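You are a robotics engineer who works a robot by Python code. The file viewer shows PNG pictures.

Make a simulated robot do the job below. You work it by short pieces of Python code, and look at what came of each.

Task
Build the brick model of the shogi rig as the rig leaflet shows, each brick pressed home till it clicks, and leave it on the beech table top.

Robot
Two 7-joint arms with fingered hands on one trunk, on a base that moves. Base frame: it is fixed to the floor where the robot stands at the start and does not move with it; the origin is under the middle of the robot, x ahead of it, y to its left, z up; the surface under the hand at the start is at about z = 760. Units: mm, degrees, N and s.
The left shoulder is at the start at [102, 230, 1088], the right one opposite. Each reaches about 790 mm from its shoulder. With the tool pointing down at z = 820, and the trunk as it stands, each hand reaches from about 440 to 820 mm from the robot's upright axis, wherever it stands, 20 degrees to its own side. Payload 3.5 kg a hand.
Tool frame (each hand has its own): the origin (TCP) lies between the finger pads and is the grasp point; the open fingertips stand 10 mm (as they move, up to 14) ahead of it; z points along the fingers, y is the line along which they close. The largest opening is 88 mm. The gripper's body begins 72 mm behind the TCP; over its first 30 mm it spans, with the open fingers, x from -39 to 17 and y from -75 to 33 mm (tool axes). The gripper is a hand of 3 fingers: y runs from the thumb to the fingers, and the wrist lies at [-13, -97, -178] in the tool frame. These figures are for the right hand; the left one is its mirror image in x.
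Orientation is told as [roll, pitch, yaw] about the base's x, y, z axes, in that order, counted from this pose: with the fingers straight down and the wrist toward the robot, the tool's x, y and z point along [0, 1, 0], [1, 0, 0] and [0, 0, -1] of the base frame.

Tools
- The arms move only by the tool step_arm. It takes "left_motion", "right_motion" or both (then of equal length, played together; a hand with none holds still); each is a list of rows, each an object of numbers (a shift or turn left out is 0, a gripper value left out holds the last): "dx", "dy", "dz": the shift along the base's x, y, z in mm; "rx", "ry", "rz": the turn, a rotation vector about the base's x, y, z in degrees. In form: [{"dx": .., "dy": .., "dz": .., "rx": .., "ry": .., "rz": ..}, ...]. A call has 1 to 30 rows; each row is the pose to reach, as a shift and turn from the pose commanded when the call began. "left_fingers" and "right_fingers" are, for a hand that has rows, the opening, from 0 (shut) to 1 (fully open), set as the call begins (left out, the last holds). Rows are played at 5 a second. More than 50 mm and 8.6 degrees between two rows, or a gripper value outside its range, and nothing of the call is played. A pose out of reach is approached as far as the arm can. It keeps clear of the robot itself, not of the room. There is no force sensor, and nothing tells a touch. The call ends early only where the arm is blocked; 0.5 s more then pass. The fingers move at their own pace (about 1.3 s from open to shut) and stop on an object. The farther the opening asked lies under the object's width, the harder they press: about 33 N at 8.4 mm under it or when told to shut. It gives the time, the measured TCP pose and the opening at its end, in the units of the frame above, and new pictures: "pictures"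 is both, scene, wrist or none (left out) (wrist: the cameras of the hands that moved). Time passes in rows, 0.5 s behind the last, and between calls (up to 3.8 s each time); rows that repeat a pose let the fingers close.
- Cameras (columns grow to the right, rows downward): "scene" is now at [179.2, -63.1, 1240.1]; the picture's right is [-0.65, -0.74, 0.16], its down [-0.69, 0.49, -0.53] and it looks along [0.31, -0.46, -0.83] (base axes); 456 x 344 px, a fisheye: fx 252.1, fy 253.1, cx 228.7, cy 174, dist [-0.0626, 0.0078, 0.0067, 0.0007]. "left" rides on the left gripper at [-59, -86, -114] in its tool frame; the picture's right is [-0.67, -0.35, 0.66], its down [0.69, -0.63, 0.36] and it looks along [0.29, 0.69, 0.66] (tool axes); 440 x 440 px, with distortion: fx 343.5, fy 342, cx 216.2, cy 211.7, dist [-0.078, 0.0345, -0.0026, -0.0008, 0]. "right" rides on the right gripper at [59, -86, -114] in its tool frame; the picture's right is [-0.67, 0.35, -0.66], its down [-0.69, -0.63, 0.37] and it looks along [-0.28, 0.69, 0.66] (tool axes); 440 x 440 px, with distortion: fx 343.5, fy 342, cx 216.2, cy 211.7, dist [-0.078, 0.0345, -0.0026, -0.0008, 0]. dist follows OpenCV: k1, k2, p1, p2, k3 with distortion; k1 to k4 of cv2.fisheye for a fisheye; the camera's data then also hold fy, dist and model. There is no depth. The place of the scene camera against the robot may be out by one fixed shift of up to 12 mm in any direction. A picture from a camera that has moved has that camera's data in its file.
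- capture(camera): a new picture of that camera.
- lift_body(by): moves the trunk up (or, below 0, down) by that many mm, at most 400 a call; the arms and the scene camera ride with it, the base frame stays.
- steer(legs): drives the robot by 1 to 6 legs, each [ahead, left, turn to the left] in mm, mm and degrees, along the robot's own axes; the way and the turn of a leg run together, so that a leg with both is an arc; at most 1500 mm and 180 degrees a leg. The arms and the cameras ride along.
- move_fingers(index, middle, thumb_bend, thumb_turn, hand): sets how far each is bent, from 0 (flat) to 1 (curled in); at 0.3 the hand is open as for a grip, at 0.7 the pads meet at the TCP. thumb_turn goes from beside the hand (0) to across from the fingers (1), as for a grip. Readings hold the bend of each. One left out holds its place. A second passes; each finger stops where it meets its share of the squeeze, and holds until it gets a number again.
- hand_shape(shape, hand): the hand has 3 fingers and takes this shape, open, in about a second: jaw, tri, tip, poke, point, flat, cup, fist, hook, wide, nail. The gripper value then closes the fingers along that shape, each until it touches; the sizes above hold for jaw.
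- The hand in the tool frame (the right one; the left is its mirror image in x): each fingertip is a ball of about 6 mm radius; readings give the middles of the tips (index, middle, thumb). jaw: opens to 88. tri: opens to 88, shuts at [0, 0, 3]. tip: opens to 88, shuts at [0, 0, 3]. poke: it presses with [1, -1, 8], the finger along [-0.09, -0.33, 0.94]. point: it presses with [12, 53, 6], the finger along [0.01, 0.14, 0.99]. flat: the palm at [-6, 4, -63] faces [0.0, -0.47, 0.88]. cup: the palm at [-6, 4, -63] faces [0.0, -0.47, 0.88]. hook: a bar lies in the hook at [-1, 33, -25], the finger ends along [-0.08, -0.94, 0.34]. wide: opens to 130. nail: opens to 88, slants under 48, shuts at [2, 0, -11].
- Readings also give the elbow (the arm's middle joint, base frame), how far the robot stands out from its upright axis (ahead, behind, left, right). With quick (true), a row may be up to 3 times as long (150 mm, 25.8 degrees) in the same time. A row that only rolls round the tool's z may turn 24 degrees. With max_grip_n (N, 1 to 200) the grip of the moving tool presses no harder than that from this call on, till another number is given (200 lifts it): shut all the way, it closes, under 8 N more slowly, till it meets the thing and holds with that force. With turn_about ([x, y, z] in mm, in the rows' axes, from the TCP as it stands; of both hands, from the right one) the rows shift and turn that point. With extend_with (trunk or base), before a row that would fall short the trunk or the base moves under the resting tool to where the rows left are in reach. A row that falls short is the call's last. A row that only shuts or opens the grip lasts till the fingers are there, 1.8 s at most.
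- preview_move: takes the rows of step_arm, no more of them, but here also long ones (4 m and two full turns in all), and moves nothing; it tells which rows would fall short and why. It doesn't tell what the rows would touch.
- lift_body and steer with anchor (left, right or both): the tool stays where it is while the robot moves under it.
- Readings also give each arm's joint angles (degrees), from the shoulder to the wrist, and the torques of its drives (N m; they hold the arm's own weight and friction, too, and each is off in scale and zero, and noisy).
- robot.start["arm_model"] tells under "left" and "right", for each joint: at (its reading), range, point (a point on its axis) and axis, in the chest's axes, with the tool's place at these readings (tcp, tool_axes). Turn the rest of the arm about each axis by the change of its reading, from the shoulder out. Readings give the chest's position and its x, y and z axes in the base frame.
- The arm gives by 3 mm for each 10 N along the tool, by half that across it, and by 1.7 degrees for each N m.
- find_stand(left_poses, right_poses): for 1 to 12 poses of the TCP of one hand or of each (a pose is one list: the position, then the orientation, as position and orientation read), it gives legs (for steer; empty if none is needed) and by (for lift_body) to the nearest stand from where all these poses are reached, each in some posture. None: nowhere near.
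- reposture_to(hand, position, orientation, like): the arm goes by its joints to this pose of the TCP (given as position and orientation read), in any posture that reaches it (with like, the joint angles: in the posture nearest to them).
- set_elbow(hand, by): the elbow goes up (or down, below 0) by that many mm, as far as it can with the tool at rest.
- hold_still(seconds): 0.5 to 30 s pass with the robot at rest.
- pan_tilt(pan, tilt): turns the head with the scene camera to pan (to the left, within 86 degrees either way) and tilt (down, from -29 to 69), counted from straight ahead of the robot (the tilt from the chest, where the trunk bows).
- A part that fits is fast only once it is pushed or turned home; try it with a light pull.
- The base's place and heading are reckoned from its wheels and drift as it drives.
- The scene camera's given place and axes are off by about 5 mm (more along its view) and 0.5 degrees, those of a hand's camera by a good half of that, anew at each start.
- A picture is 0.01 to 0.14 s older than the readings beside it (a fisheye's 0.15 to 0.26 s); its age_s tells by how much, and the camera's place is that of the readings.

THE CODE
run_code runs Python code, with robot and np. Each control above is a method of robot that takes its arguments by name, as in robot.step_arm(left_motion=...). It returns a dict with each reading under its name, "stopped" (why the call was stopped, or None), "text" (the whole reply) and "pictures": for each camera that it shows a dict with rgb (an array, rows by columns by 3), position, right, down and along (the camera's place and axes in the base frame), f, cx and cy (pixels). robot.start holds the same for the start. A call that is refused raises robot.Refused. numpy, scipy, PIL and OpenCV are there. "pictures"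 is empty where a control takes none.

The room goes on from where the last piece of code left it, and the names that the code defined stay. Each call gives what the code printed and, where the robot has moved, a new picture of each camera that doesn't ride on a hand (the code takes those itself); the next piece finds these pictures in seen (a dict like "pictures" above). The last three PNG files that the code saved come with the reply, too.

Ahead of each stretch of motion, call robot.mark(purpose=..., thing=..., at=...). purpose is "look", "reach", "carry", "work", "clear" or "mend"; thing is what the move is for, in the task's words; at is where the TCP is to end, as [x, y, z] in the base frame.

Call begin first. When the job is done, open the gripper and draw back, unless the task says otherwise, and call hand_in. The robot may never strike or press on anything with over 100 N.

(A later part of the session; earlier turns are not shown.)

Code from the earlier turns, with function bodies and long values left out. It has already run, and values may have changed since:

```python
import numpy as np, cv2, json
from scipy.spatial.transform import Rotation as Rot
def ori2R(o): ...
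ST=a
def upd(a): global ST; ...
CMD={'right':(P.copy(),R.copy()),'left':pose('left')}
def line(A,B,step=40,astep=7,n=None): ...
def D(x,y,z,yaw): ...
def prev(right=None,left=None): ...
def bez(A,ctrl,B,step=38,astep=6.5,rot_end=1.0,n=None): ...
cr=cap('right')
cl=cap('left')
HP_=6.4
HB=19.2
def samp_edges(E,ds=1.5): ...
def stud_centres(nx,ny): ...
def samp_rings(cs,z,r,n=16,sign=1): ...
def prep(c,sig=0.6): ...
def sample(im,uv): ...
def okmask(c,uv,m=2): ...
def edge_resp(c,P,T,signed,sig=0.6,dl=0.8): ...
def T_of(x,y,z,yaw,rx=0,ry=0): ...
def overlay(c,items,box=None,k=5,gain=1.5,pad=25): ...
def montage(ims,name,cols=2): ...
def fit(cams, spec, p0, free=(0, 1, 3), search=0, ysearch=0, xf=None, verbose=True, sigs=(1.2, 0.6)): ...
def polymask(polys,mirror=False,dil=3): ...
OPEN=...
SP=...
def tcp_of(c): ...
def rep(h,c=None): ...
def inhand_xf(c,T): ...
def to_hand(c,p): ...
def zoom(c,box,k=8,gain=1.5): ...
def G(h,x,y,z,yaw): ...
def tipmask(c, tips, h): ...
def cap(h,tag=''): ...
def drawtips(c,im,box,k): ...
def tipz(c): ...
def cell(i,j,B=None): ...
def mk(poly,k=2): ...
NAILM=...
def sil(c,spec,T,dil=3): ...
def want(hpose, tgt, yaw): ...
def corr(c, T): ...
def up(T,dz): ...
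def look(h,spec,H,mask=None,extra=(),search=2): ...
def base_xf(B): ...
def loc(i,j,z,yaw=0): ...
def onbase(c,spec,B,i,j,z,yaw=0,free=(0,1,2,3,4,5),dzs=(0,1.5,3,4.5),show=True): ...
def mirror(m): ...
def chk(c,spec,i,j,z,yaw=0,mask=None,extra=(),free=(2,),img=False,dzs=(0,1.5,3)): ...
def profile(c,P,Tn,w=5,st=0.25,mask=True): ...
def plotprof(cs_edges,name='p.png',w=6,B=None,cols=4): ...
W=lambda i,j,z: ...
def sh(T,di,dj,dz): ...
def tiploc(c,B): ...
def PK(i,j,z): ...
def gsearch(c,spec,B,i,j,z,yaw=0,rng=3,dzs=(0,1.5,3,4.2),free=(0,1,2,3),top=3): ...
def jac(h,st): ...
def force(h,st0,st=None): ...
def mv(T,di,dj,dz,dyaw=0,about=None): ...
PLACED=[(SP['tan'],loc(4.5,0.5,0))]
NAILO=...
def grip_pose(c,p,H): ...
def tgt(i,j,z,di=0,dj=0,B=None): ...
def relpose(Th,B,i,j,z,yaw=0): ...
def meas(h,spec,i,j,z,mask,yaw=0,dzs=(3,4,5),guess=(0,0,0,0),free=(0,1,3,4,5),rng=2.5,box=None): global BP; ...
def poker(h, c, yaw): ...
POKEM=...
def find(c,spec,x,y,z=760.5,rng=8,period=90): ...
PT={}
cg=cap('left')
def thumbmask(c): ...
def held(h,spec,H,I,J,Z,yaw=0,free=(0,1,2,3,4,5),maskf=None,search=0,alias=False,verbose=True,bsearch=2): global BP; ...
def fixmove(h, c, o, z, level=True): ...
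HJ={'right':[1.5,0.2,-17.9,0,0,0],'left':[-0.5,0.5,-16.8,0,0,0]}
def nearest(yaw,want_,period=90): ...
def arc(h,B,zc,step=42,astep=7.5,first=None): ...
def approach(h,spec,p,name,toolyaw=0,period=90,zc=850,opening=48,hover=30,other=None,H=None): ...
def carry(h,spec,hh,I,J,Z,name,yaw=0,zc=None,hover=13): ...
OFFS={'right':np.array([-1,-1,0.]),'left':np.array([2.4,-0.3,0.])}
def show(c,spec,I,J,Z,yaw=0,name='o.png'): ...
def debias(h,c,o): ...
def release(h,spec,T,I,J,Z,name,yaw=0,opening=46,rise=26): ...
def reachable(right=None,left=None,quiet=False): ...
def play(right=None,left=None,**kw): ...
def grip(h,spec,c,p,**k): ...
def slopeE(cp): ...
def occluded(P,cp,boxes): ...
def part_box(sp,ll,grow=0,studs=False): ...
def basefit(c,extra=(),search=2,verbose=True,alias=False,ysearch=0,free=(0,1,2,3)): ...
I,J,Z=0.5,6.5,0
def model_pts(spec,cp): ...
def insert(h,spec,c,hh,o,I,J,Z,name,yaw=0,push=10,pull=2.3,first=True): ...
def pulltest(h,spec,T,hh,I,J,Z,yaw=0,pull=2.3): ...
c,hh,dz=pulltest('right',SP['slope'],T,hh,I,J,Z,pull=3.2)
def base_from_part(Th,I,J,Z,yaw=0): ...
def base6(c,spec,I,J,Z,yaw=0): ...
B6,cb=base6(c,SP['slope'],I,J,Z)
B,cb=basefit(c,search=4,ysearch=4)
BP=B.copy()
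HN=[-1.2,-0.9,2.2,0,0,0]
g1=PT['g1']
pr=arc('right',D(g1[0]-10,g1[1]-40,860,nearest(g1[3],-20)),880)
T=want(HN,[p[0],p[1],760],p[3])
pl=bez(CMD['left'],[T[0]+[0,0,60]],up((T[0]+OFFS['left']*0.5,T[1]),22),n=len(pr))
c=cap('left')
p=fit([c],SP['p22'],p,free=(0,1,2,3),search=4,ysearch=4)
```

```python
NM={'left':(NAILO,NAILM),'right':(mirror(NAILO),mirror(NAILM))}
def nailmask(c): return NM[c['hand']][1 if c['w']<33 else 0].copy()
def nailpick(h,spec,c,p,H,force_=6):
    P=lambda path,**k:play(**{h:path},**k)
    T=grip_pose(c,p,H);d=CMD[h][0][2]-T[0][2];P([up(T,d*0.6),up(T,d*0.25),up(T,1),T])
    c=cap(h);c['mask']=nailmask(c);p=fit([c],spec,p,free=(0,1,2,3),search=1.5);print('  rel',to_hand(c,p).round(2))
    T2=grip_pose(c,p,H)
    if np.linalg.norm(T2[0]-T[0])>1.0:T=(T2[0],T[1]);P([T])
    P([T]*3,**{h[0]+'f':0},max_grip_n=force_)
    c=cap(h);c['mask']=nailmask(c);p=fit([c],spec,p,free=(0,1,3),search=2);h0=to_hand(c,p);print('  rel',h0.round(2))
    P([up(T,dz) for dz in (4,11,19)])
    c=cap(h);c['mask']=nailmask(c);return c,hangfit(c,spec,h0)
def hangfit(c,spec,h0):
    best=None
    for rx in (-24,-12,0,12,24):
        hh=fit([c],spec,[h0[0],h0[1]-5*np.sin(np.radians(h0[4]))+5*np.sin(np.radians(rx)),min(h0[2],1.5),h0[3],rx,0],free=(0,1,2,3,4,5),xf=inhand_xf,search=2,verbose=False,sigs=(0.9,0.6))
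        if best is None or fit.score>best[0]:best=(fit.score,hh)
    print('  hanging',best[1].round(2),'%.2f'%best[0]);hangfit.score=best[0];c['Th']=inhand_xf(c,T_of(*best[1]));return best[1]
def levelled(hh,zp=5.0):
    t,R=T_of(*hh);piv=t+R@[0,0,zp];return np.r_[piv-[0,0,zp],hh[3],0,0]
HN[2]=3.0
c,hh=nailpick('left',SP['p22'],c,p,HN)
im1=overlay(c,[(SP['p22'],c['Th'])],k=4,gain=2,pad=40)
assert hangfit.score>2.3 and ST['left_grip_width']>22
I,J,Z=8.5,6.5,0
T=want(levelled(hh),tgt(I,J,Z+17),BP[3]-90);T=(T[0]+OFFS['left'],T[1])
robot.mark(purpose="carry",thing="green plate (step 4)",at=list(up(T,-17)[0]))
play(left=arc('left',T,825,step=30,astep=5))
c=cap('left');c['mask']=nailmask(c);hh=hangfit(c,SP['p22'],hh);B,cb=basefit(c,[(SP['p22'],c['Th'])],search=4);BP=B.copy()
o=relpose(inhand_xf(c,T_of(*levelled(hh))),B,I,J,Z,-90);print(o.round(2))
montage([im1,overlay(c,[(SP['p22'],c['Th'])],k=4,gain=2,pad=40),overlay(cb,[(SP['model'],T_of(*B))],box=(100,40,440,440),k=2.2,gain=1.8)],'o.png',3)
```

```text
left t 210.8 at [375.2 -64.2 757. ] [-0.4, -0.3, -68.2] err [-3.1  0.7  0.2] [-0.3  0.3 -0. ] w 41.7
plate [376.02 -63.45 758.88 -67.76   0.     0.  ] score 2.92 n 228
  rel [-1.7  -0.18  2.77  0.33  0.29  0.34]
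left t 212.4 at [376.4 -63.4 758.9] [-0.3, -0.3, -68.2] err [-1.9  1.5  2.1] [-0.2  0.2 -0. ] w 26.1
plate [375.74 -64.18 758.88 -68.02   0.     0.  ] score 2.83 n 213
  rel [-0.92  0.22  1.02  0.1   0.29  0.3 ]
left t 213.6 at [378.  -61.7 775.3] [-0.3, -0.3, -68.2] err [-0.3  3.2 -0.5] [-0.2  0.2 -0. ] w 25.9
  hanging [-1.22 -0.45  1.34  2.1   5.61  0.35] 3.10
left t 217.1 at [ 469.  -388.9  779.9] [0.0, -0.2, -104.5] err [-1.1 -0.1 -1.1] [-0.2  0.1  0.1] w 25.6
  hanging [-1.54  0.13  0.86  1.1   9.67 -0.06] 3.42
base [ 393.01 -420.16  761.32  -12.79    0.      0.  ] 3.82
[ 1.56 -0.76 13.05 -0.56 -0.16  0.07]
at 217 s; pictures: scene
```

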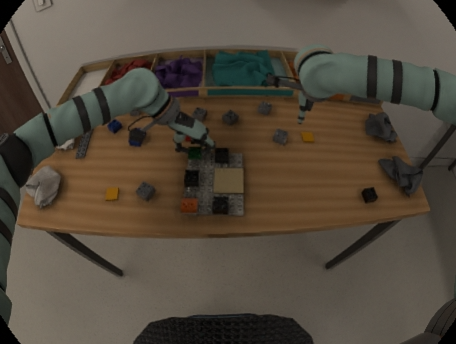

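View /workdir/runs/start0/o.png

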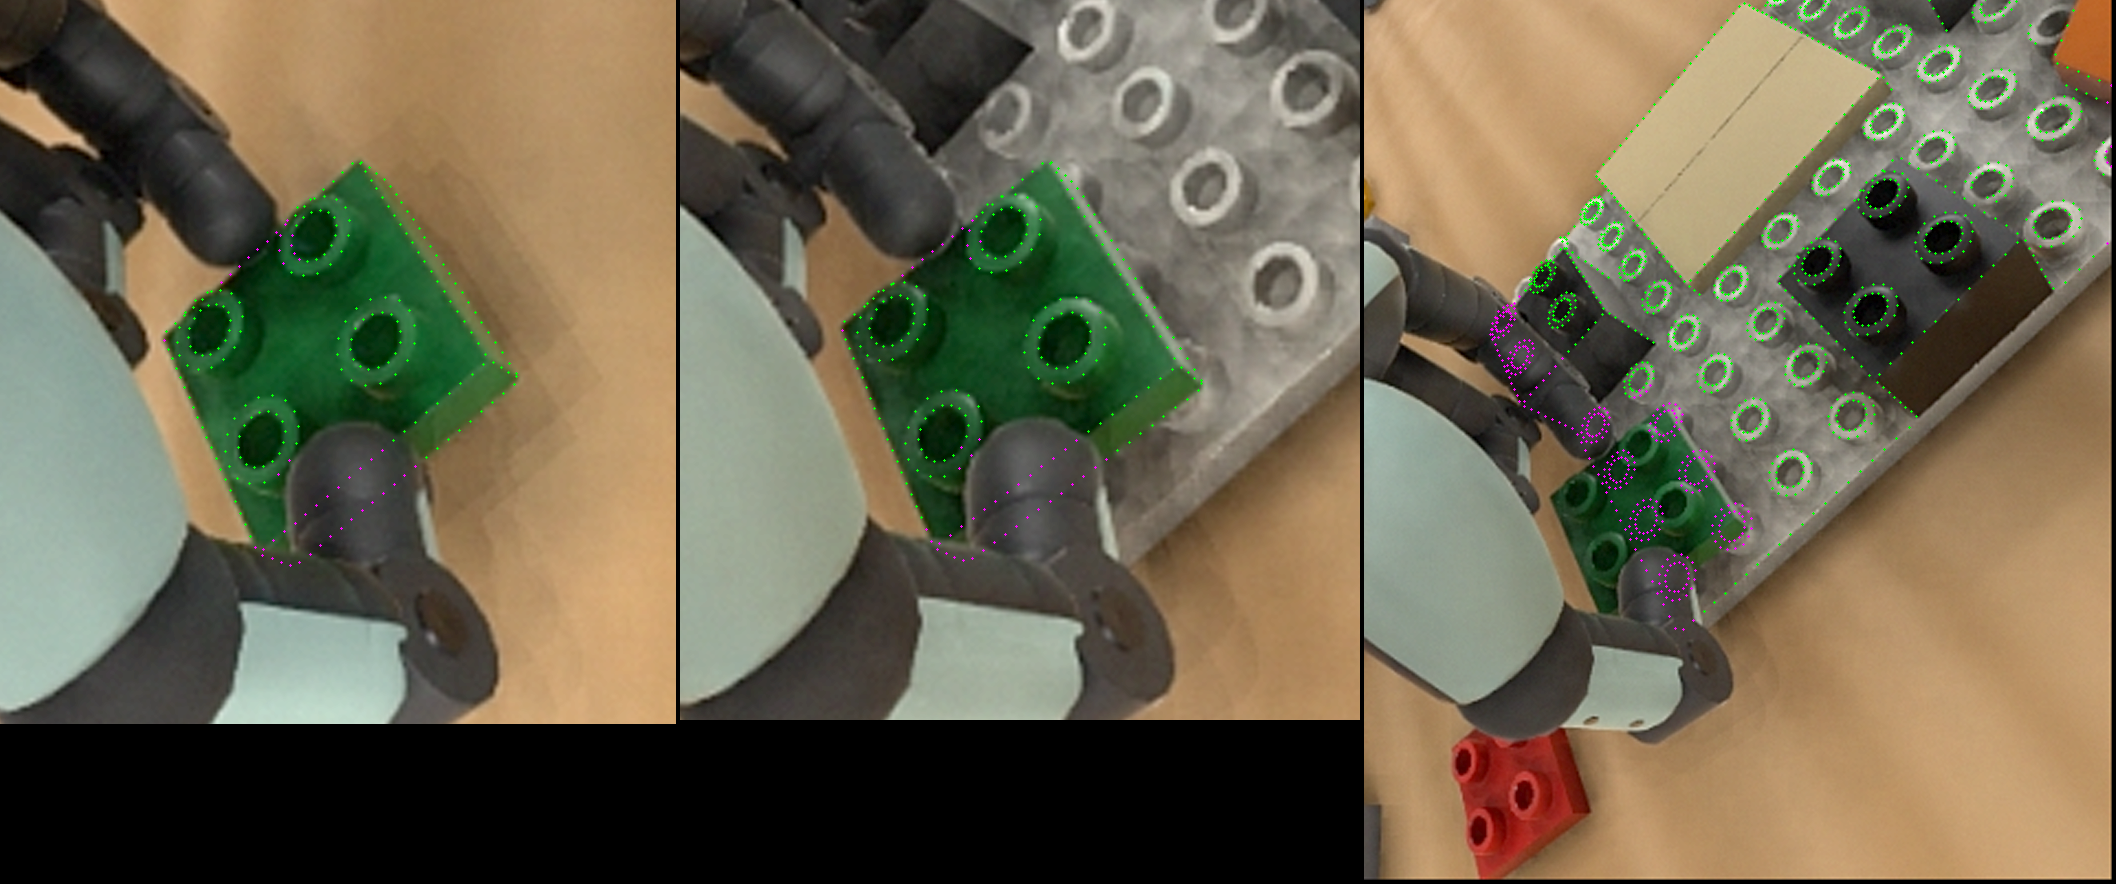

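```python
def restmeas(h,spec,I,J,Z,yaw=0,maskf=nailmask,dz=3.5,guess=(0,0),rng=2.5,img=True):
    global BP
    c=cap(h);c['mask']=maskf(c)
    B,cb=basefit(c,[(spec,loc(I,J,Z+4,yaw))],search=3,verbose=False);BP=B.copy();c['B']=B;n0=np.array(loc(I,J,Z,yaw))
    p=fit([c],spec,n0+[guess[0],guess[1],dz,0,0,0],free=(0,1,3),xf=base_xf(B),verbose=False,search=rng,sigs=(0.9,0.6));s1=fit.score
    p6=fit([c],spec,p,free=(0,1,2,3,4,5),xf=base_xf(B),verbose=False,sigs=(0.9,0.6))
    print('  base',B[:4].round(1),'rest',(p-n0)[[0,1,3]].round(2),'%.2f'%s1,'| free',(p6-n0).round(2),'%.2f'%fit.score)
    c['Th']=base_xf(B)(c,T_of(*p));c['free']=p6-n0
    if img:montage([overlay(c,[(spec,c['Th'])],k=5,gain=2,pad=35)],'o.png')
    return c,p-n0
c['Th']=inhand_xf(c,T_of(*levelled(hh)))
T=fixmove('left',c,o,3.0,level=False)
play(left=[up(T,6),up(T,3.5),up(T,1.5),T])
c,o=restmeas('left',SP['p22'],I,J,Z,-90);print(ST['left_grip_width'],tiploc(c,BP))
```

```text
left t 218.2 at [ 467.4 -387.5  771.1] [-0.1, -0.1, -104.2] err [-1.3  0.2  0.2] [-0.1  0.1 -0.1] w 25.6
  base [ 393.  -419.7  761.1  -12.8] rest [-0.99  0.84 -2.33] 1.68 | free [ 0.4   1.3   5.05 -0.01 -0.38 -8.9 ] 3.04
25.6 [[61.5 30.3 14.4]
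 [71.3 49.  54. ]
 [62.3 68.5 15.1]]
at 218 s; pictures: scene, o.png
```

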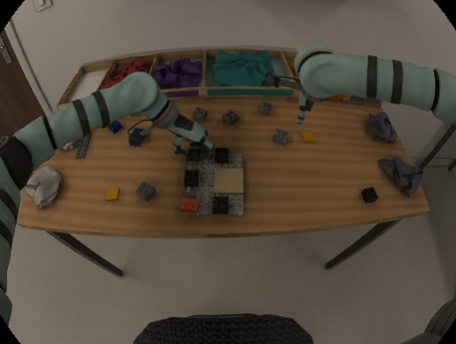

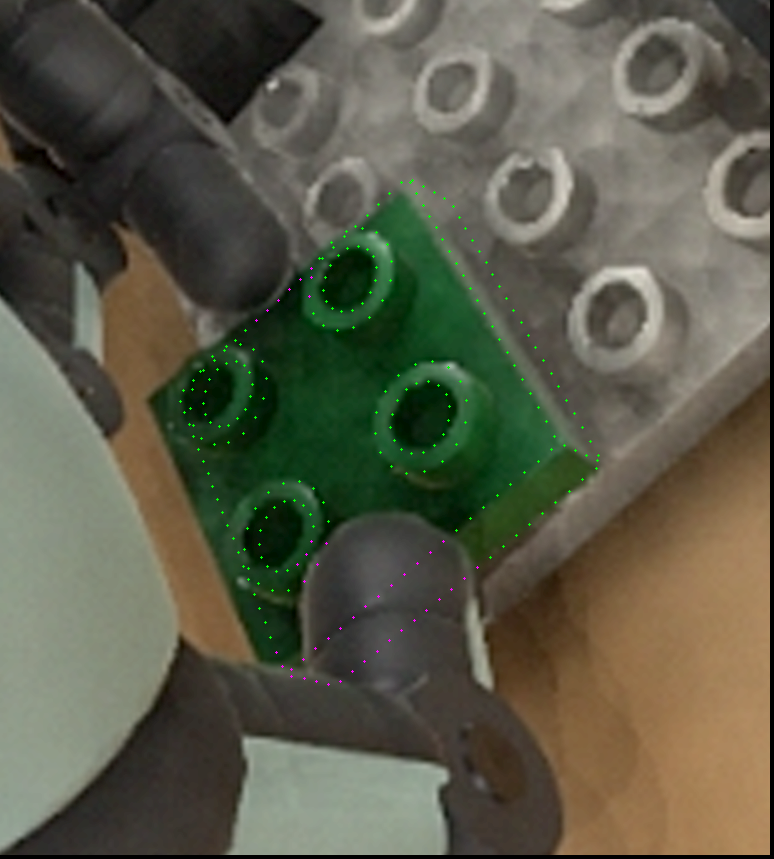

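```python
T=CMD['left']
play(left=[mv(T,0.3,-1.5,0),mv(T,0.4,-1.6,-1.4),mv(T,0.4,-1.6,-2.8)])
c,o=restmeas('left',SP['p22'],I,J,Z,-90);print(ST['left_grip_width'],tiploc(c,BP))
```

```text
left t 219.6 at [ 468.6 -387.9  769.7] [-0.2, -0.1, -104.2] err [-0.2  1.5  1.6] [-0.   0.2 -0.1] w 25.7
  base [ 392.1 -419.9  759.8  -12.8] rest [-0.21  0.23 -0.23] 2.86 | free [ 0.4  -0.64  2.58 -0.2  -0.63 -1.13] 2.93
25.7 [[62.  28.6 11.7]
 [71.8 47.3 51.3]
 [62.8 66.8 12.4]]
at 220 s; pictures: scene, o.png
```

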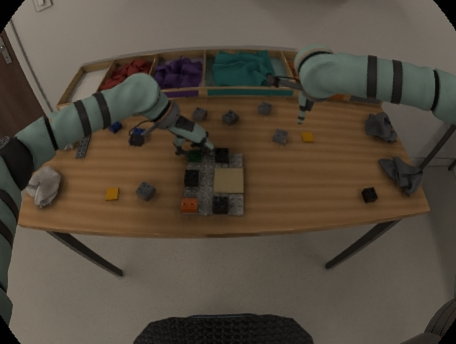

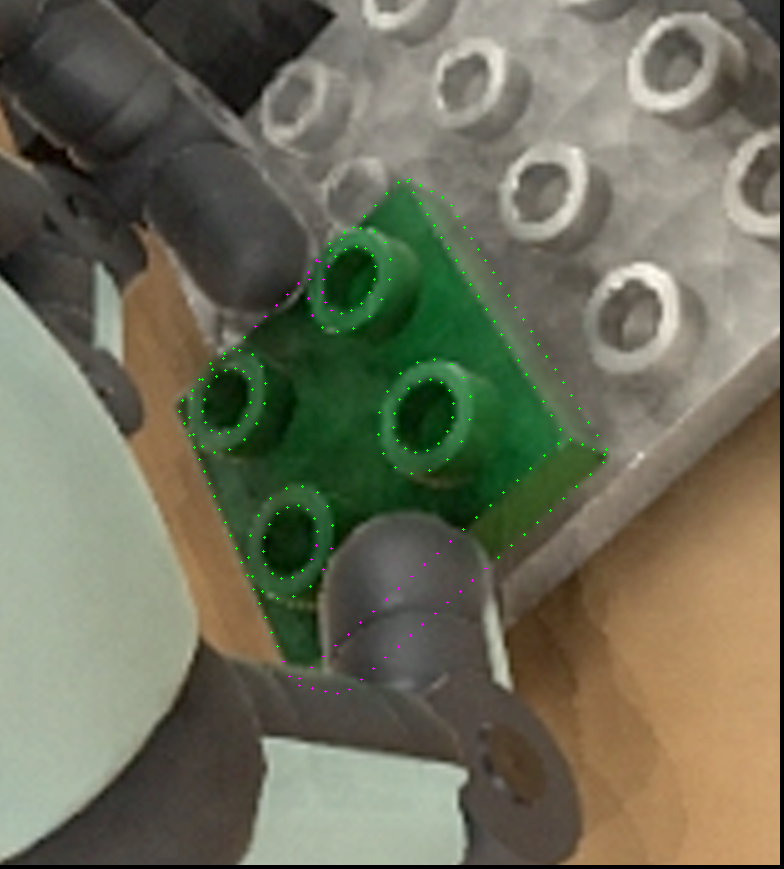

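```python
def pokemask(c): return POKEM.copy() if c['hand']=='left' else mirror(POKEM)
POKEM=mk([[0,380],[100,320],[200,290],[250,320],[370,415],[410,428],[455,480],[478,495],[498,530],[494,565],[472,600],[452,650],[420,700],[385,735],[340,738],[290,705],[140,610],[0,800]])
def topoke(h,rise=25):
    T=CMD[h];play(**{h:[T,T,up(T,3),up(T,rise*0.5),up(T,rise)],h[0]+'f':40/88},max_grip_n=200)
    upd(robot.hand_shape(shape='poke',hand=h))
robot.mark(purpose="work",thing="green plate (step 4)",at=list(tgt(I,J,Z+15.6)))
topoke('left')
c,o=restmeas('left',SP['p22'],I,J,Z,-90,maskf=pokemask);print(tiploc(c,BP)[0]);st0=ST
```

```text
left t 221.9 at [ 467.3 -386.7  794. ] [-0.2, -0.1, -104.2] err [-1.5  2.7  0.9] [-0.   0.2 -0.1] w 40.8
alias [((0, 0), 0.68), ((0, 1), 0.4), ((1, -1), 0.4)]
  base [ 388.2 -420.5  759.8  -12.2] rest [-0.97  1.89  1.99] 0.53 | free [-0.16 -0.03  0.94  2.15  1.13 -0.01] 0.57
[66.9 39.6 21. ]
at 223 s; pictures: scene, o.png
```

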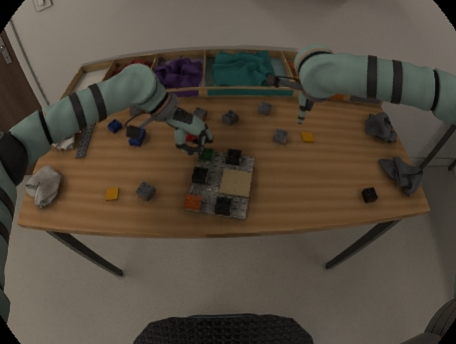

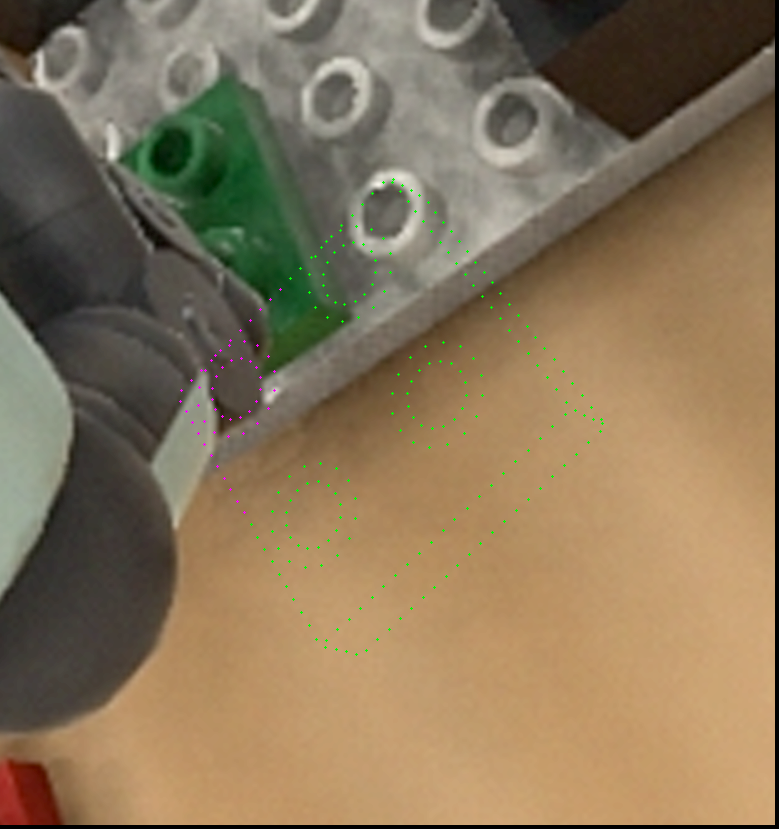

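```python
def base_global(c,extra=(),rng=30,yaws=(-12,-8,-4,0,4,8,12),B0=None):
    B0=(BP if B0 is None else B0).copy();B0[2]=760;B0[4:]=0;res=[]
    cc=dict(c);t,R=T_of(*B0);P,Tn,S=model_pts(SP['model'],R.T@(c['position']-t));sel=np.random.default_rng(0).permutation(len(P))[:900];P,Tn,S=P[sel],Tn[sel],S[sel]
    for dy in yaws:
        for dx in np.arange(-rng,rng+.1,2):
            for dyy in np.arange(-rng,rng+.1,2):
                q=B0+[dx,dyy,0,dy,0,0];t,R=T_of(*q);r,uv=edge_resp(cc,P@R.T+t,Tn@R.T,S,1.5,1.5);ok=okmask(cc,uv)
                res.append((r[ok].sum()/max(ok.sum(),100),q))
    res.sort(key=lambda r:-r[0]);out=[]
    for s_,q in res[:12]:
        q=fit([cc],SP['model'],q,free=(0,1,2,3),verbose=False,sigs=(1.5,0.7));out.append((fit.score,q))
    out.sort(key=lambda r:-r[0]);print([(round(float(a),2),b[:4].round(1).tolist()) for a,b in out[:4]]);return out[0][1]
BP=base_global(c,rng=24,yaws=(-12,-9,-6,-3,0),B0=np.array([388,-435,760,-12.5,0,0]))
c,o=restmeas('left',SP['p22'],I,J,Z,-90,maskf=pokemask,rng=4);print(tiploc(c,BP)[0])
cb=basefit(c,[(SP['p22'],c['Th'])])[1]
montage([overlay(c,[(SP['p22'],c['Th'])],k=5,gain=2,pad=35),overlay(cb,[(SP['model'],T_of(*BP))],box=(100,40,440,440),k=2.2,gain=1.8)],'o.png')
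```

```text
[(3.39, [387.4, -437.3, 759.6, -22.1]), (3.39, [387.4, -437.3, 759.6, -22.1]), (3.38, [387.4, -437.3, 759.6, -22.1]), (2.17, [393.4, -422.6, 759.6, -22.1])]
  base [ 387.4 -437.3  759.6  -22.1] rest [-0.32  0.62  0.36] 2.61 | free [ 0.91 -1.28  1.17  0.03 -0.41 -0.25] 2.64
[53.5 66.5 21.1]
base [ 387.41 -437.28  759.62  -22.08    0.      0.  ] 3.64
at 223 s; pictures: o.png
```

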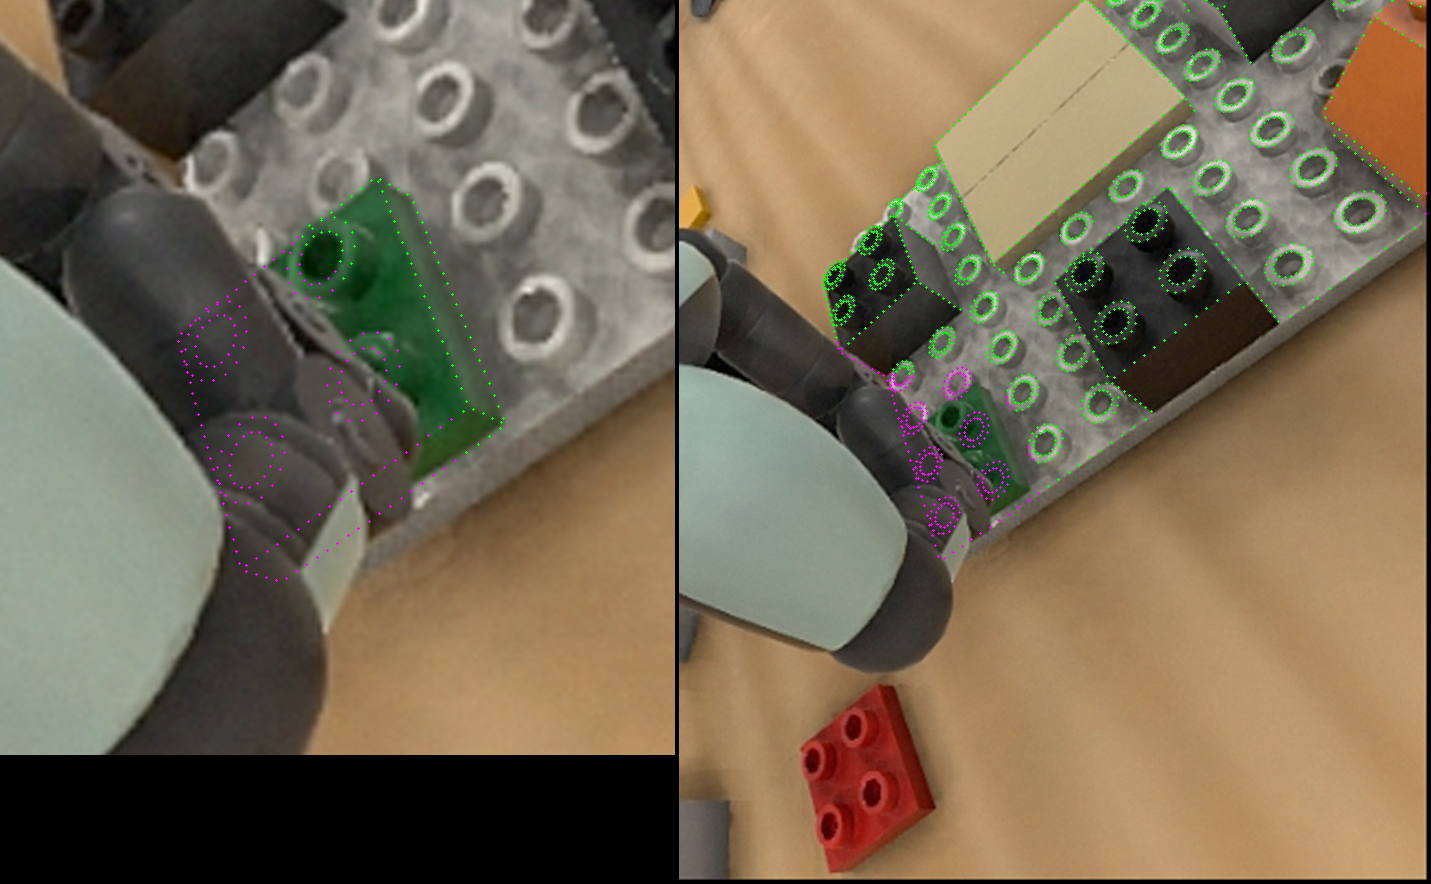

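```python
def pokeframe(h,c,yaw):
    # f(ci,cj,dy,z): ball over base-local (ci,cj), shifted dy along the tool's y, its underside z over the plate top
    P,R=tcp_of(c);off=c['cmd'][0]-P;Rq=ori2R([0,0,BP[3]+yaw]);tip=np.array([-1.8 if h=='left' else 1.8,1.0,9.2]);B=BP.copy()
    def f(i,j,dy,z):
        t,Rb=T_of(*B);return (t+Rb@np.array([i,j,HP_+z])-Rq@(tip-[0,dy,0])+off,Rq)
    return f
def press(h,spec,c,I,J,Z,name,toolyaw,yaw=0,at=(0,0),depth=15,top=HP_,rise=14):
    ci,cj=loc(I,J,Z)[:2];ci+=at[0];cj+=at[1];z=Z+top;K=pokeframe(h,c,toolyaw)
    robot.mark(purpose="work",thing=name,at=list(K(ci,cj,0,z)[0]))
    play(**{h:line(CMD[h],K(ci,cj,0,z+11),step=12)})
    c,o=restmeas(h,spec,I,J,Z,yaw,maskf=pokemask,img=False);print('  tip',tiploc(c,BP)[0]);st0=ST
    if max(abs(o[:2]))>1.1: print('OFF');return c,None
    tl=tiploc(c,BP)[0];K=pokeframe(h,c,toolyaw)
    play(**{h:[K(ci,cj,0,z+5),K(ci,cj,0,z+2),K(ci,cj,1,z-2),K(ci,cj,2.5,z-depth*0.5),K(ci,cj,3.5,z-depth*0.85),K(ci,cj,3.5,z-depth)]})
    F=force(h,st0);c=cap(h);c['mask']=pokemask(c);B,cb=basefit(c,[(spec,loc(I,J,Z+2,yaw))],verbose=False);print('  F',F,'tip',tiploc(c,B)[0])
    robot.mark(purpose="clear",thing=name,at=list(K(ci,cj,0,z+rise)[0]))
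    play(**{h:[K(ci,cj,2.5,z-depth*0.5),K(ci,cj,1,z),K(ci,cj,0,z+7),K(ci,cj,0,z+rise)]})
    c=cap(h);c['mask']=pokemask(c);B,cb=basefit(c,[(spec,loc(I,J,Z+2,yaw))],search=3);BP[:]=B;c['B']=B
    p=onbase(c,spec,B,I,J,Z,yaw,free=(2,),dzs=(0,1.5,3));onbase(c,spec,B,I,J,Z,yaw,free=(2,4,5),dzs=(0,3))
    montage([overlay(c,[(spec,base_xf(B)(c,T_of(*loc(I,J,Z,yaw))))],k=5,gain=2,pad=35)],'o.png')
    return c,p[2]-HP_-Z
c,dz=press('left',SP['p22'],c,I,J,Z,"green plate (step 4)",-90,yaw=-90,depth=17)
```

```text
left t 224.7 at [ 468.3 -416.1  796.8] [-0.2, -0.1, -112.1] err [-2.8  0.2  1.9] [-0.   0.2 -0. ] w 0.0
  base [ 388.6 -436.8  760.2  -22.1] rest [-0.25  0.26 -0.18] 2.93 | free [ 0.35 -0.52  2.42 -0.1  -0.49 -1.05] 2.98
  tip [62.5 47.6 25.3]
left t 226.3 at [ 468.2 -418.8  777.8] [0.0, -0.5, -111.9] err [-2.8 -0.2 12.4] [-0.5  0.2  0.2] w 0.0
  F [ -1.1   2.1 -30.3] tip [63.8 48.8 11.1]
left t 227.6 at [ 470.4 -414.2  796.4] [-0.1, -0.2, -111.9] err [-1.9  1.2 -0. ] [-0.1  0.2  0.2] w 0.0
base [ 389.59 -438.79  759.84  -23.25    0.      0.  ] 3.86
plate off nominal [di,dj,dz,yaw,rx,ry] [0.   0.   0.06 0.   0.   0.  ] score 2.94
plate off nominal [di,dj,dz,yaw,rx,ry] [ 0.    0.   -0.05  0.    0.44  0.07] score 2.95
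at 228 s; pictures: scene, o.png
```

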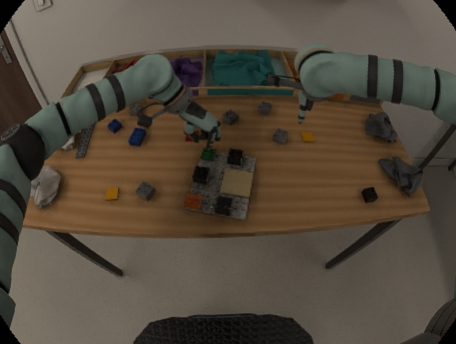

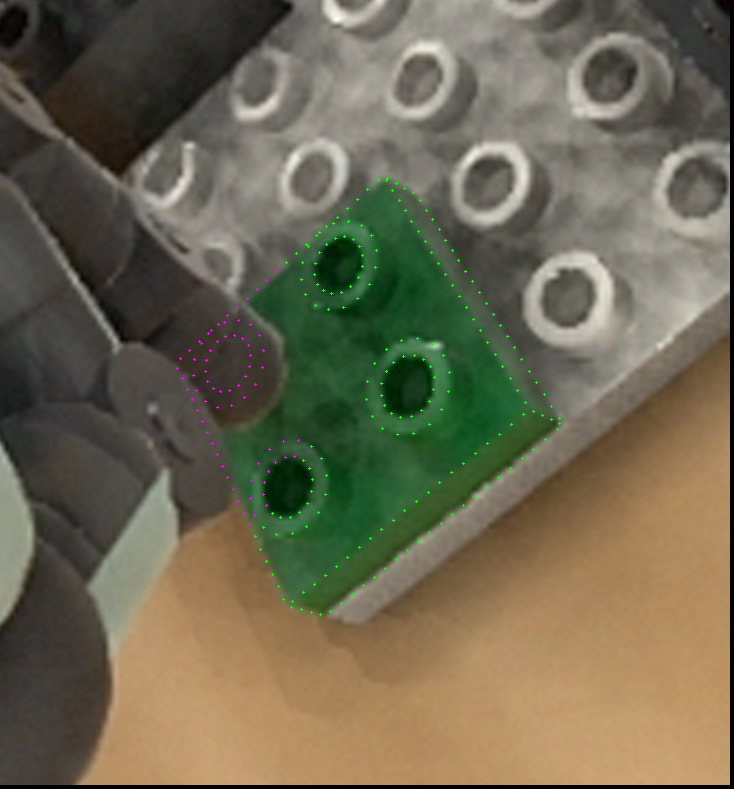

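```python
PLACED.append((SP['p22'],loc(I,J,Z,-90)))
def approach(h,spec,p,name,toolyaw=0,period=90,zc=850,opening=48,hover=30,other=None,H=None,shape=None):
    H=np.array(HJ[h] if H is None else H,float);p=p.copy();p[3]=nearest(p[3]-H[3],toolyaw,period)+H[3]
    T=want(H,[p[0],p[1],760],p[3]);robot.mark(purpose="reach",thing=name,at=list(T[0]))
    if shape: hover=812-T[0][2]
    kw={h:arc(h,up((T[0]+OFFS[h]*0.5,T[1]),hover),zc)}
    if not shape:kw[h[0]+'f']=opening/88
    for k,v in (other or {}).items(): kw[k]=v
    play(**kw)
    if shape: upd(robot.hand_shape(shape=shape,hand=h))
    c=cap(h)
    if shape: c['mask']=polymask(OPEN,h=='left',dil=6)
    p=fit([c],spec,p,free=(0,1,2,3),search=4,ysearch=4);print('  rel',to_hand(c,p).round(2))
    return c,p,fit.score
def grip(h,spec,c,p,H=None,force_=33,opening=None):
    H=HJ[h] if H is None else H
    T=grip_pose(c,p,H);d=CMD[h][0][2]-T[0][2];kw={h[0]+'f':opening/88} if opening else {}
    play(**{h:[up(T,d*0.65),up(T,d*0.3),up(T,2),T]},**kw)
    play(**{h:[T]*2,h[0]+'f':0},max_grip_n=force_)
    c=cap(h);c['mask']=thumbmask(c);hh=fit([c],spec,H,free=(0,1,2,3),xf=inhand_xf,search=3)
    assert ST[h+'_grip_width']>15 and fit.score>1.8,'no grip'
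    return c,hh
HJ['left']=[-0.3,0.8,-16.3,0,0,0]
c,p,sc=approach('left',SP['b22'],PT['b22'],"blue 2x2 brick (step 4)",toolyaw=-40,zc=865,shape='jaw')
im1=overlay(c,[(SP['b22'],T_of(*p))],k=4,gain=2,pad=40);montage([im1],'o.png')
assert sc>2.2
c,hh=grip('left',SP['b22'],c,p,opening=50)
I,J,Z=4.5,6.5,HB
c,hh,o=carry('left',SP['b22'],hh,I,J,Z,"blue 2x2 brick (step 4)",yaw=0,zc=870);print(ST['left_joint angles'])
show(c,SP['b22'],I,J,Z)
```

```text
left t 230.2 at [ 623.9 -167.5  813.4] [-0.1, 0.0, -46.3] err [-2.   4.2  1.4] [-0.1  0.1  0.1] w 0.0
2x2 [ 626.06 -171.94  759.47  -46.54    0.      0.  ] score 3.18 n 282
  rel [ 2.550e+00  9.800e-01 -5.299e+01 -3.600e-01  7.000e-02  3.000e-02]
left t 233.2 at [ 626.5 -171.8  776.3] [-0.1, 0.0, -46.8] err [-1.5  1.9  1. ] [-0.1  0.1 -0. ] w 49.2
left t 235.1 at [ 626.4 -171.9  776.2] [-0.1, 0.1, -46.8] err [-1.6  1.8  0.9] [-0.1  0.2 -0. ] w 21.0
2x2 [ -2.72   1.42 -14.72  -1.95   0.     0.  ] score 3.12 n 194
left t 238.7 at [ 411.1 -395.3  813.8] [-0.1, 0.0, -21.4] err [-1.9  2.   0.6] [-0.1  0.  -0.1] w 20.8
base [ 388.65 -438.68  760.56  -23.26    0.      0.  ] 3.90
  in hand [ -3.34   1.7  -14.08  -0.15   0.87   0.35] 3.54 | off [ 1.28  3.31 12.32  1.94  0.94  0.34]
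[104.8, 46.4, -97.1, 115.8, 68.7, -77.0, 117.7]
at 239 s; pictures: scene, o.png
```

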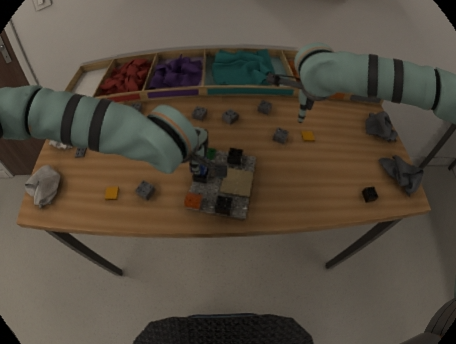

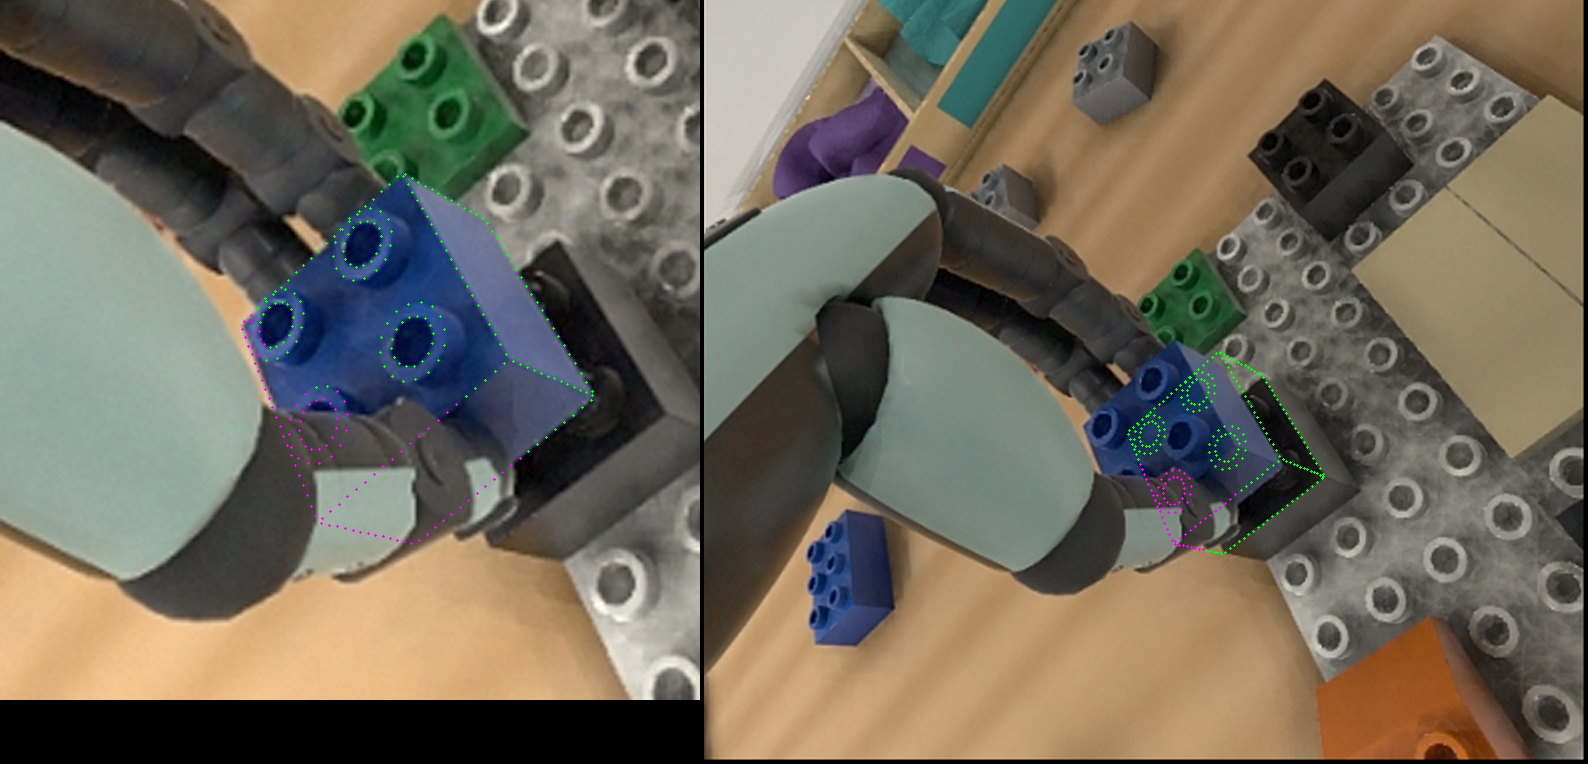

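```python
def rayfix(c,o,dz,I,J,Z,spec):
    # slide the estimate along the line of sight to height dz over the seat
    t,Rb=T_of(*c['B']);d=Rb.T@(c['Th'][0]+[0,0,spec['H']*0.8]-c['position']);d=d/abs(d[2]);o=o.copy();o[:3]+=d*(o[2]-dz);return o
def insert(h,spec,c,hh,o,I,J,Z,name,yaw=0,push=12,pull=2.6,lam=1.0,first=True,tol=0.75):
    P=lambda path,**k:play(**{h:path},**k)
    db=lambda c,o:rayfix(c,o,o[2]+lam,I,J,Z,spec)
    o=db(c,o)
    if first:
        T=fixmove(h,c,o,5.5,level=False);Tc=CMD[h];P([line(Tc,T,n=3)[1],up(T,0.8),T])
        c,hh,o=held(h,spec,hh,I,J,Z,yaw,verbose=False);o=db(c,o);print('   true off',o.round(2))
    st0=ST;robot.mark(purpose="work",thing=name,at=list(up(CMD[h],-o[2])[0]))
    Tz=CMD[h][0][2]-o[2]
    for k in range(4):
        T=fixmove(h,c,o,0,level=False);T=(np.r_[T[0][:2],Tz],T[1])
        if k: P([up(CMD[h],3.5),up(T,5.8),up(T,5.2),up(T,3.2),up(T,1.5)])
        else: P([up(T,5.2),up(T,3.2),up(T,1.5)] if max(abs(o[:2]))>0.5 else [up(T,3.2),up(T,1.5)])
        c,hh,o=held(h,spec,hh,I,J,Z,yaw,verbose=False);o=db(c,o);F=force(h,st0)
        if o[2]>5.0: Tz-=o[2]-3.5;print('   not touching yet',o.round(2));continue
        if o[2]>1.2:o=rayfix(c,o,3.5,I,J,Z,spec)
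        print('   at rest',o.round(2),'F',F)
        if max(abs(o[:2]))+abs(np.radians(o[3]))*4*max(spec['nx'],spec['ny'])<tol+0.15:break
    else:
        print('NOT ALIGNED');return c,hh,o,None
    P([up(T,z) for z in (-1.5,-6,-push+2,-push)]);F=force(h,st0)
    c,hh,o=held(h,spec,hh,I,J,Z,yaw,search=1.5,verbose=False);dz=onbase(c,spec,c['B'],I,J,Z,yaw,free=(2,),dzs=(0,1.5,3),show=False)[2]-HP_-Z
    print('   pressed dz %.2f'%dz,'F',F)
    if dz>0.9:
        P([up(T,-3),up(T,3),up(T,5.5)]);print('NOT DOWN');return c,hh,o,None
    z0=ST[h+'_position'][2];P([up(T,z) for z in (-4,0.5,pull)])
    c=cap(h);c['mask']=thumbmask(c);hh=fit([c],spec,hh,free=(0,1,2,3,4,5),xf=inhand_xf,search=1.5,verbose=False,sigs=(0.9,0.6));c['Th']=inhand_xf(c,T_of(*hh))
    B6,cb=base6(c,spec,I,J,Z,yaw);c['B']=B6;dz2=onbase(c,spec,B6,I,J,Z,yaw,free=(2,),dzs=(0,1.5,3),show=False)[2]-HP_-Z
    print('   pulled dz %.2f'%dz2,'tool rose',round(ST[h+'_position'][2]-z0,1))
    if dz2>0.9: print('CAME LOOSE');return c,hh,o,None
    BP[:2]=B6[:2];BP[3]=B6[3];BP[2]=760.0
    return c,hh,o,T
c,hh,o,T=insert('left',SP['b22'],c,hh,o,I,J,Z,"blue 2x2 brick (step 4)")
show(c,SP['b22'],I,J,Z)
```

```text
left t 239.4 at [ 409.4 -397.   806.1] [0.0, 0.3, -23.2] err [-1.8  2.7  0.8] [0.1 0.3 0. ] w 20.8
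  in hand [ -3.31   1.76 -14.16  -0.18   0.91   0.48] 3.66 | off [ 0.97 -0.2   5.09  0.06  1.09  0.61]
   true off [ 0.24 -0.73  6.09  0.06  1.09  0.61]
left t 240.3 at [ 410.5 -397.2  804.1] [0.0, 0.2, -23.2] err [-0.8  1.7  3.3] [0.1 0.2 0.1] w 20.8
  in hand [ -3.25   2.04 -13.69  -0.05   1.37   0.47] 3.67 | off [0.05 0.13 2.88 0.24 1.44 0.58]
   at rest [-0.4  -0.19  3.5   0.24  1.44  0.58] F [ 0.5 -1.5 -5.8]
left t 241.4 at [ 409.5 -398.   798.6] [0.0, -0.3, -23.1] err [-1.8  0.9 11.3] [-0.1 -0.3  0.2] w 21.8
  in hand [ -3.15   2.45 -12.28  -0.34   0.05   0.22] 3.16 | off [ 0.61  0.37 -0.74  0.05  0.14 -0.06]
   pressed dz -0.04 F [ -0.2  -3.6 -26.7]
left t 242.3 at [ 409.9 -397.6  802.9] [0.0, 0.0, -23.1] err [-1.4  1.3  1. ] [ 0.  -0.   0.2] w 21.3
   base6 [ 3.8822e+02 -4.3792e+02  7.6272e+02 -2.3910e+01  8.4000e-01  2.4000e-01] 3.89
   pulled dz 0.09 tool rose 4.3
at 242 s; pictures: scene, o.png
```

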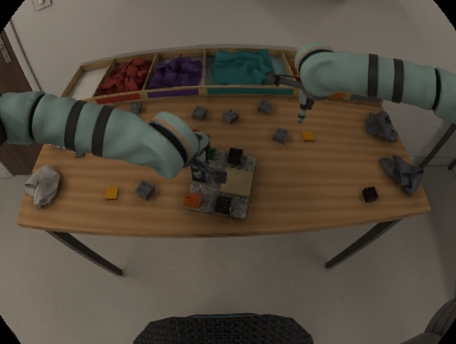

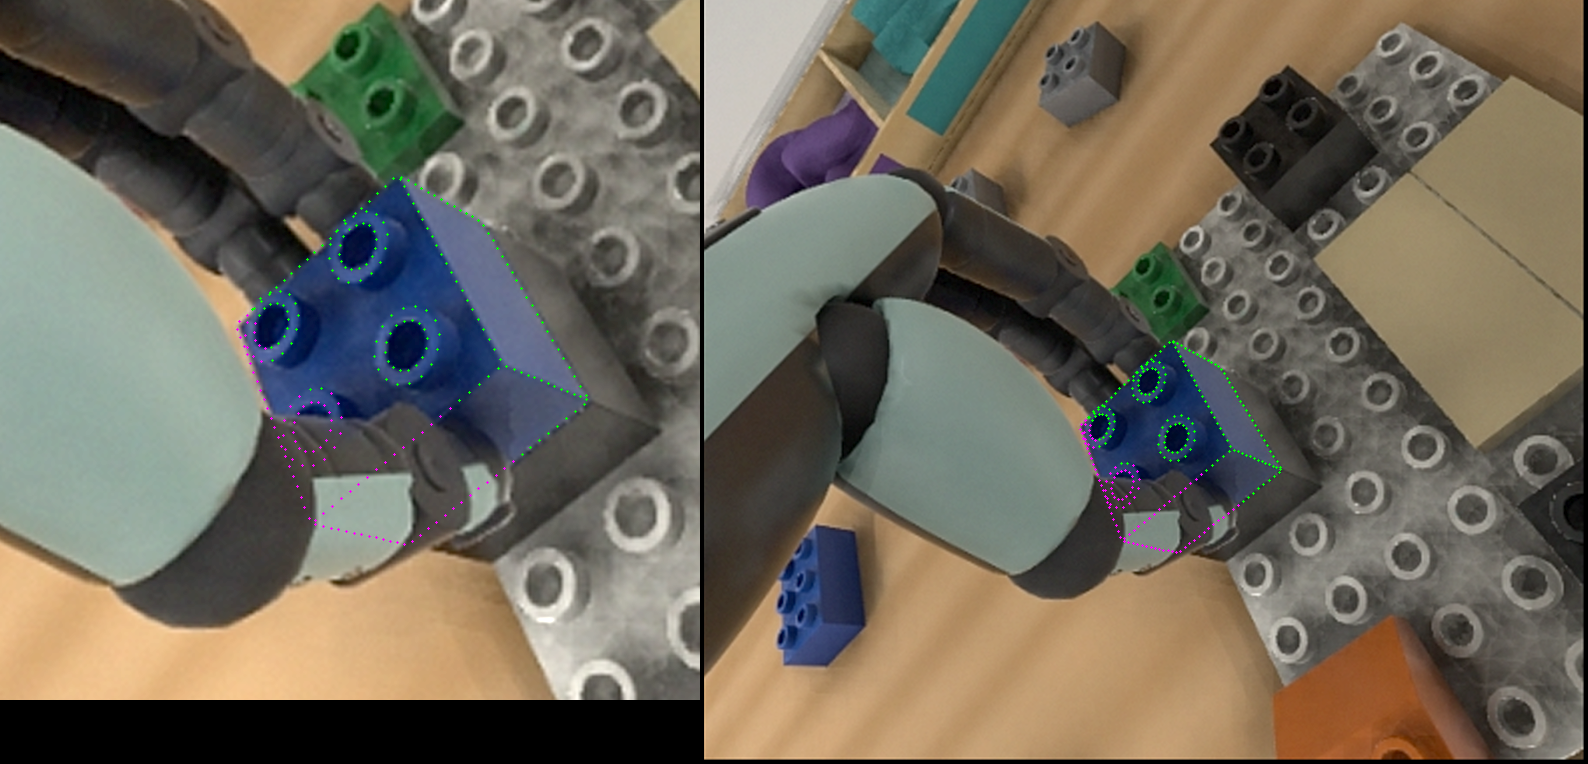

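```python
release('left',SP['b22'],up(T,0.3),I,J,Z,"blue 2x2 brick (step 4)",opening=46)
H23=[-1.5,-5.5,-16.3,-90,0,0]
print(reachable(left=[D(564,-243,830,-111),D(564,-243,776,-111)]))
c,p,sc=approach('left',SP['b23'],PT['b23'],"blue 2x3 brick (step 5)",toolyaw=-111,period=180,zc=860,H=H23)
montage([overlay(c,[(SP['b23'],T_of(*p))],k=4,gain=2,pad=40)],'o.png')
assert sc>2.2
c,hh=grip('left',SP['b23'],c,p,H=H23)
I,J,Z=4.5,6.0,2*HB
c,hh,o=carry('left',SP['b23'],hh,I,J,Z,"blue 2x3 brick (step 5)",yaw=-90,zc=885);print(ST['left_joint angles'])
show(c,SP['b23'],I,J,Z,-90)
```

```text
left t 242.9 at [ 408.6 -396.8  800.5] [0.0, -0.1, -23.1] err [-2.7  2.1  1.9] [-0.  -0.1  0.2] w 21.4
left t 245.2 at [ 408.8 -395.6  826.3] [0.0, 0.1, -23.1] err [-2.5  3.3  0.7] [0.  0.1 0.2] w 46.0
True
left t 248.8 at [ 568.8 -244.3  808.2] [0.1, -0.1, -111.0] err [-0.6  2.5  1.9] [-0.1 -0.1 -0.1] w 47.3
2x3 [ 565.24 -243.7   758.57 -200.97    0.      0.  ] score 3.43 n 337
  rel [-4.700e-01 -4.090e+00 -4.662e+01 -9.013e+01 -1.700e-01  8.000e-02]
left t 250.1 at [ 571.5 -246.2  775. ] [-0.1, -0.3, -111.0] err [ 1.1  2.2 -1. ] [-0.4  0.1  0.1] w 47.3
left t 251.7 at [ 571.4 -246.2  775.2] [-0.1, -0.2, -111.0] err [ 1.   2.2 -0.8] [-0.3  0.   0.1] w 23.1
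2x3 [ -0.91  -5.53 -15.34 -87.57   0.     0.  ] score 3.18 n 278
left t 255.6 at [ 409.4 -394.   835.1] [0.0, -0.3, -26.5] err [-0.7  3.1  2. ] [-0.1 -0.3 -0.2] w 20.9
base [ 387.17 -438.98  760.92  -24.21    0.      0.  ] 3.84
  in hand [ -2.25  -5.65 -15.24 -90.51   0.66   0.53] 3.33 | off [ 1.11  3.67 12.85 -2.71  0.75  0.27]
[89.1, 47.8, -76.1, 117.4, 71.6, -88.6, 104.3]
at 256 s; pictures: scene, o.png
```

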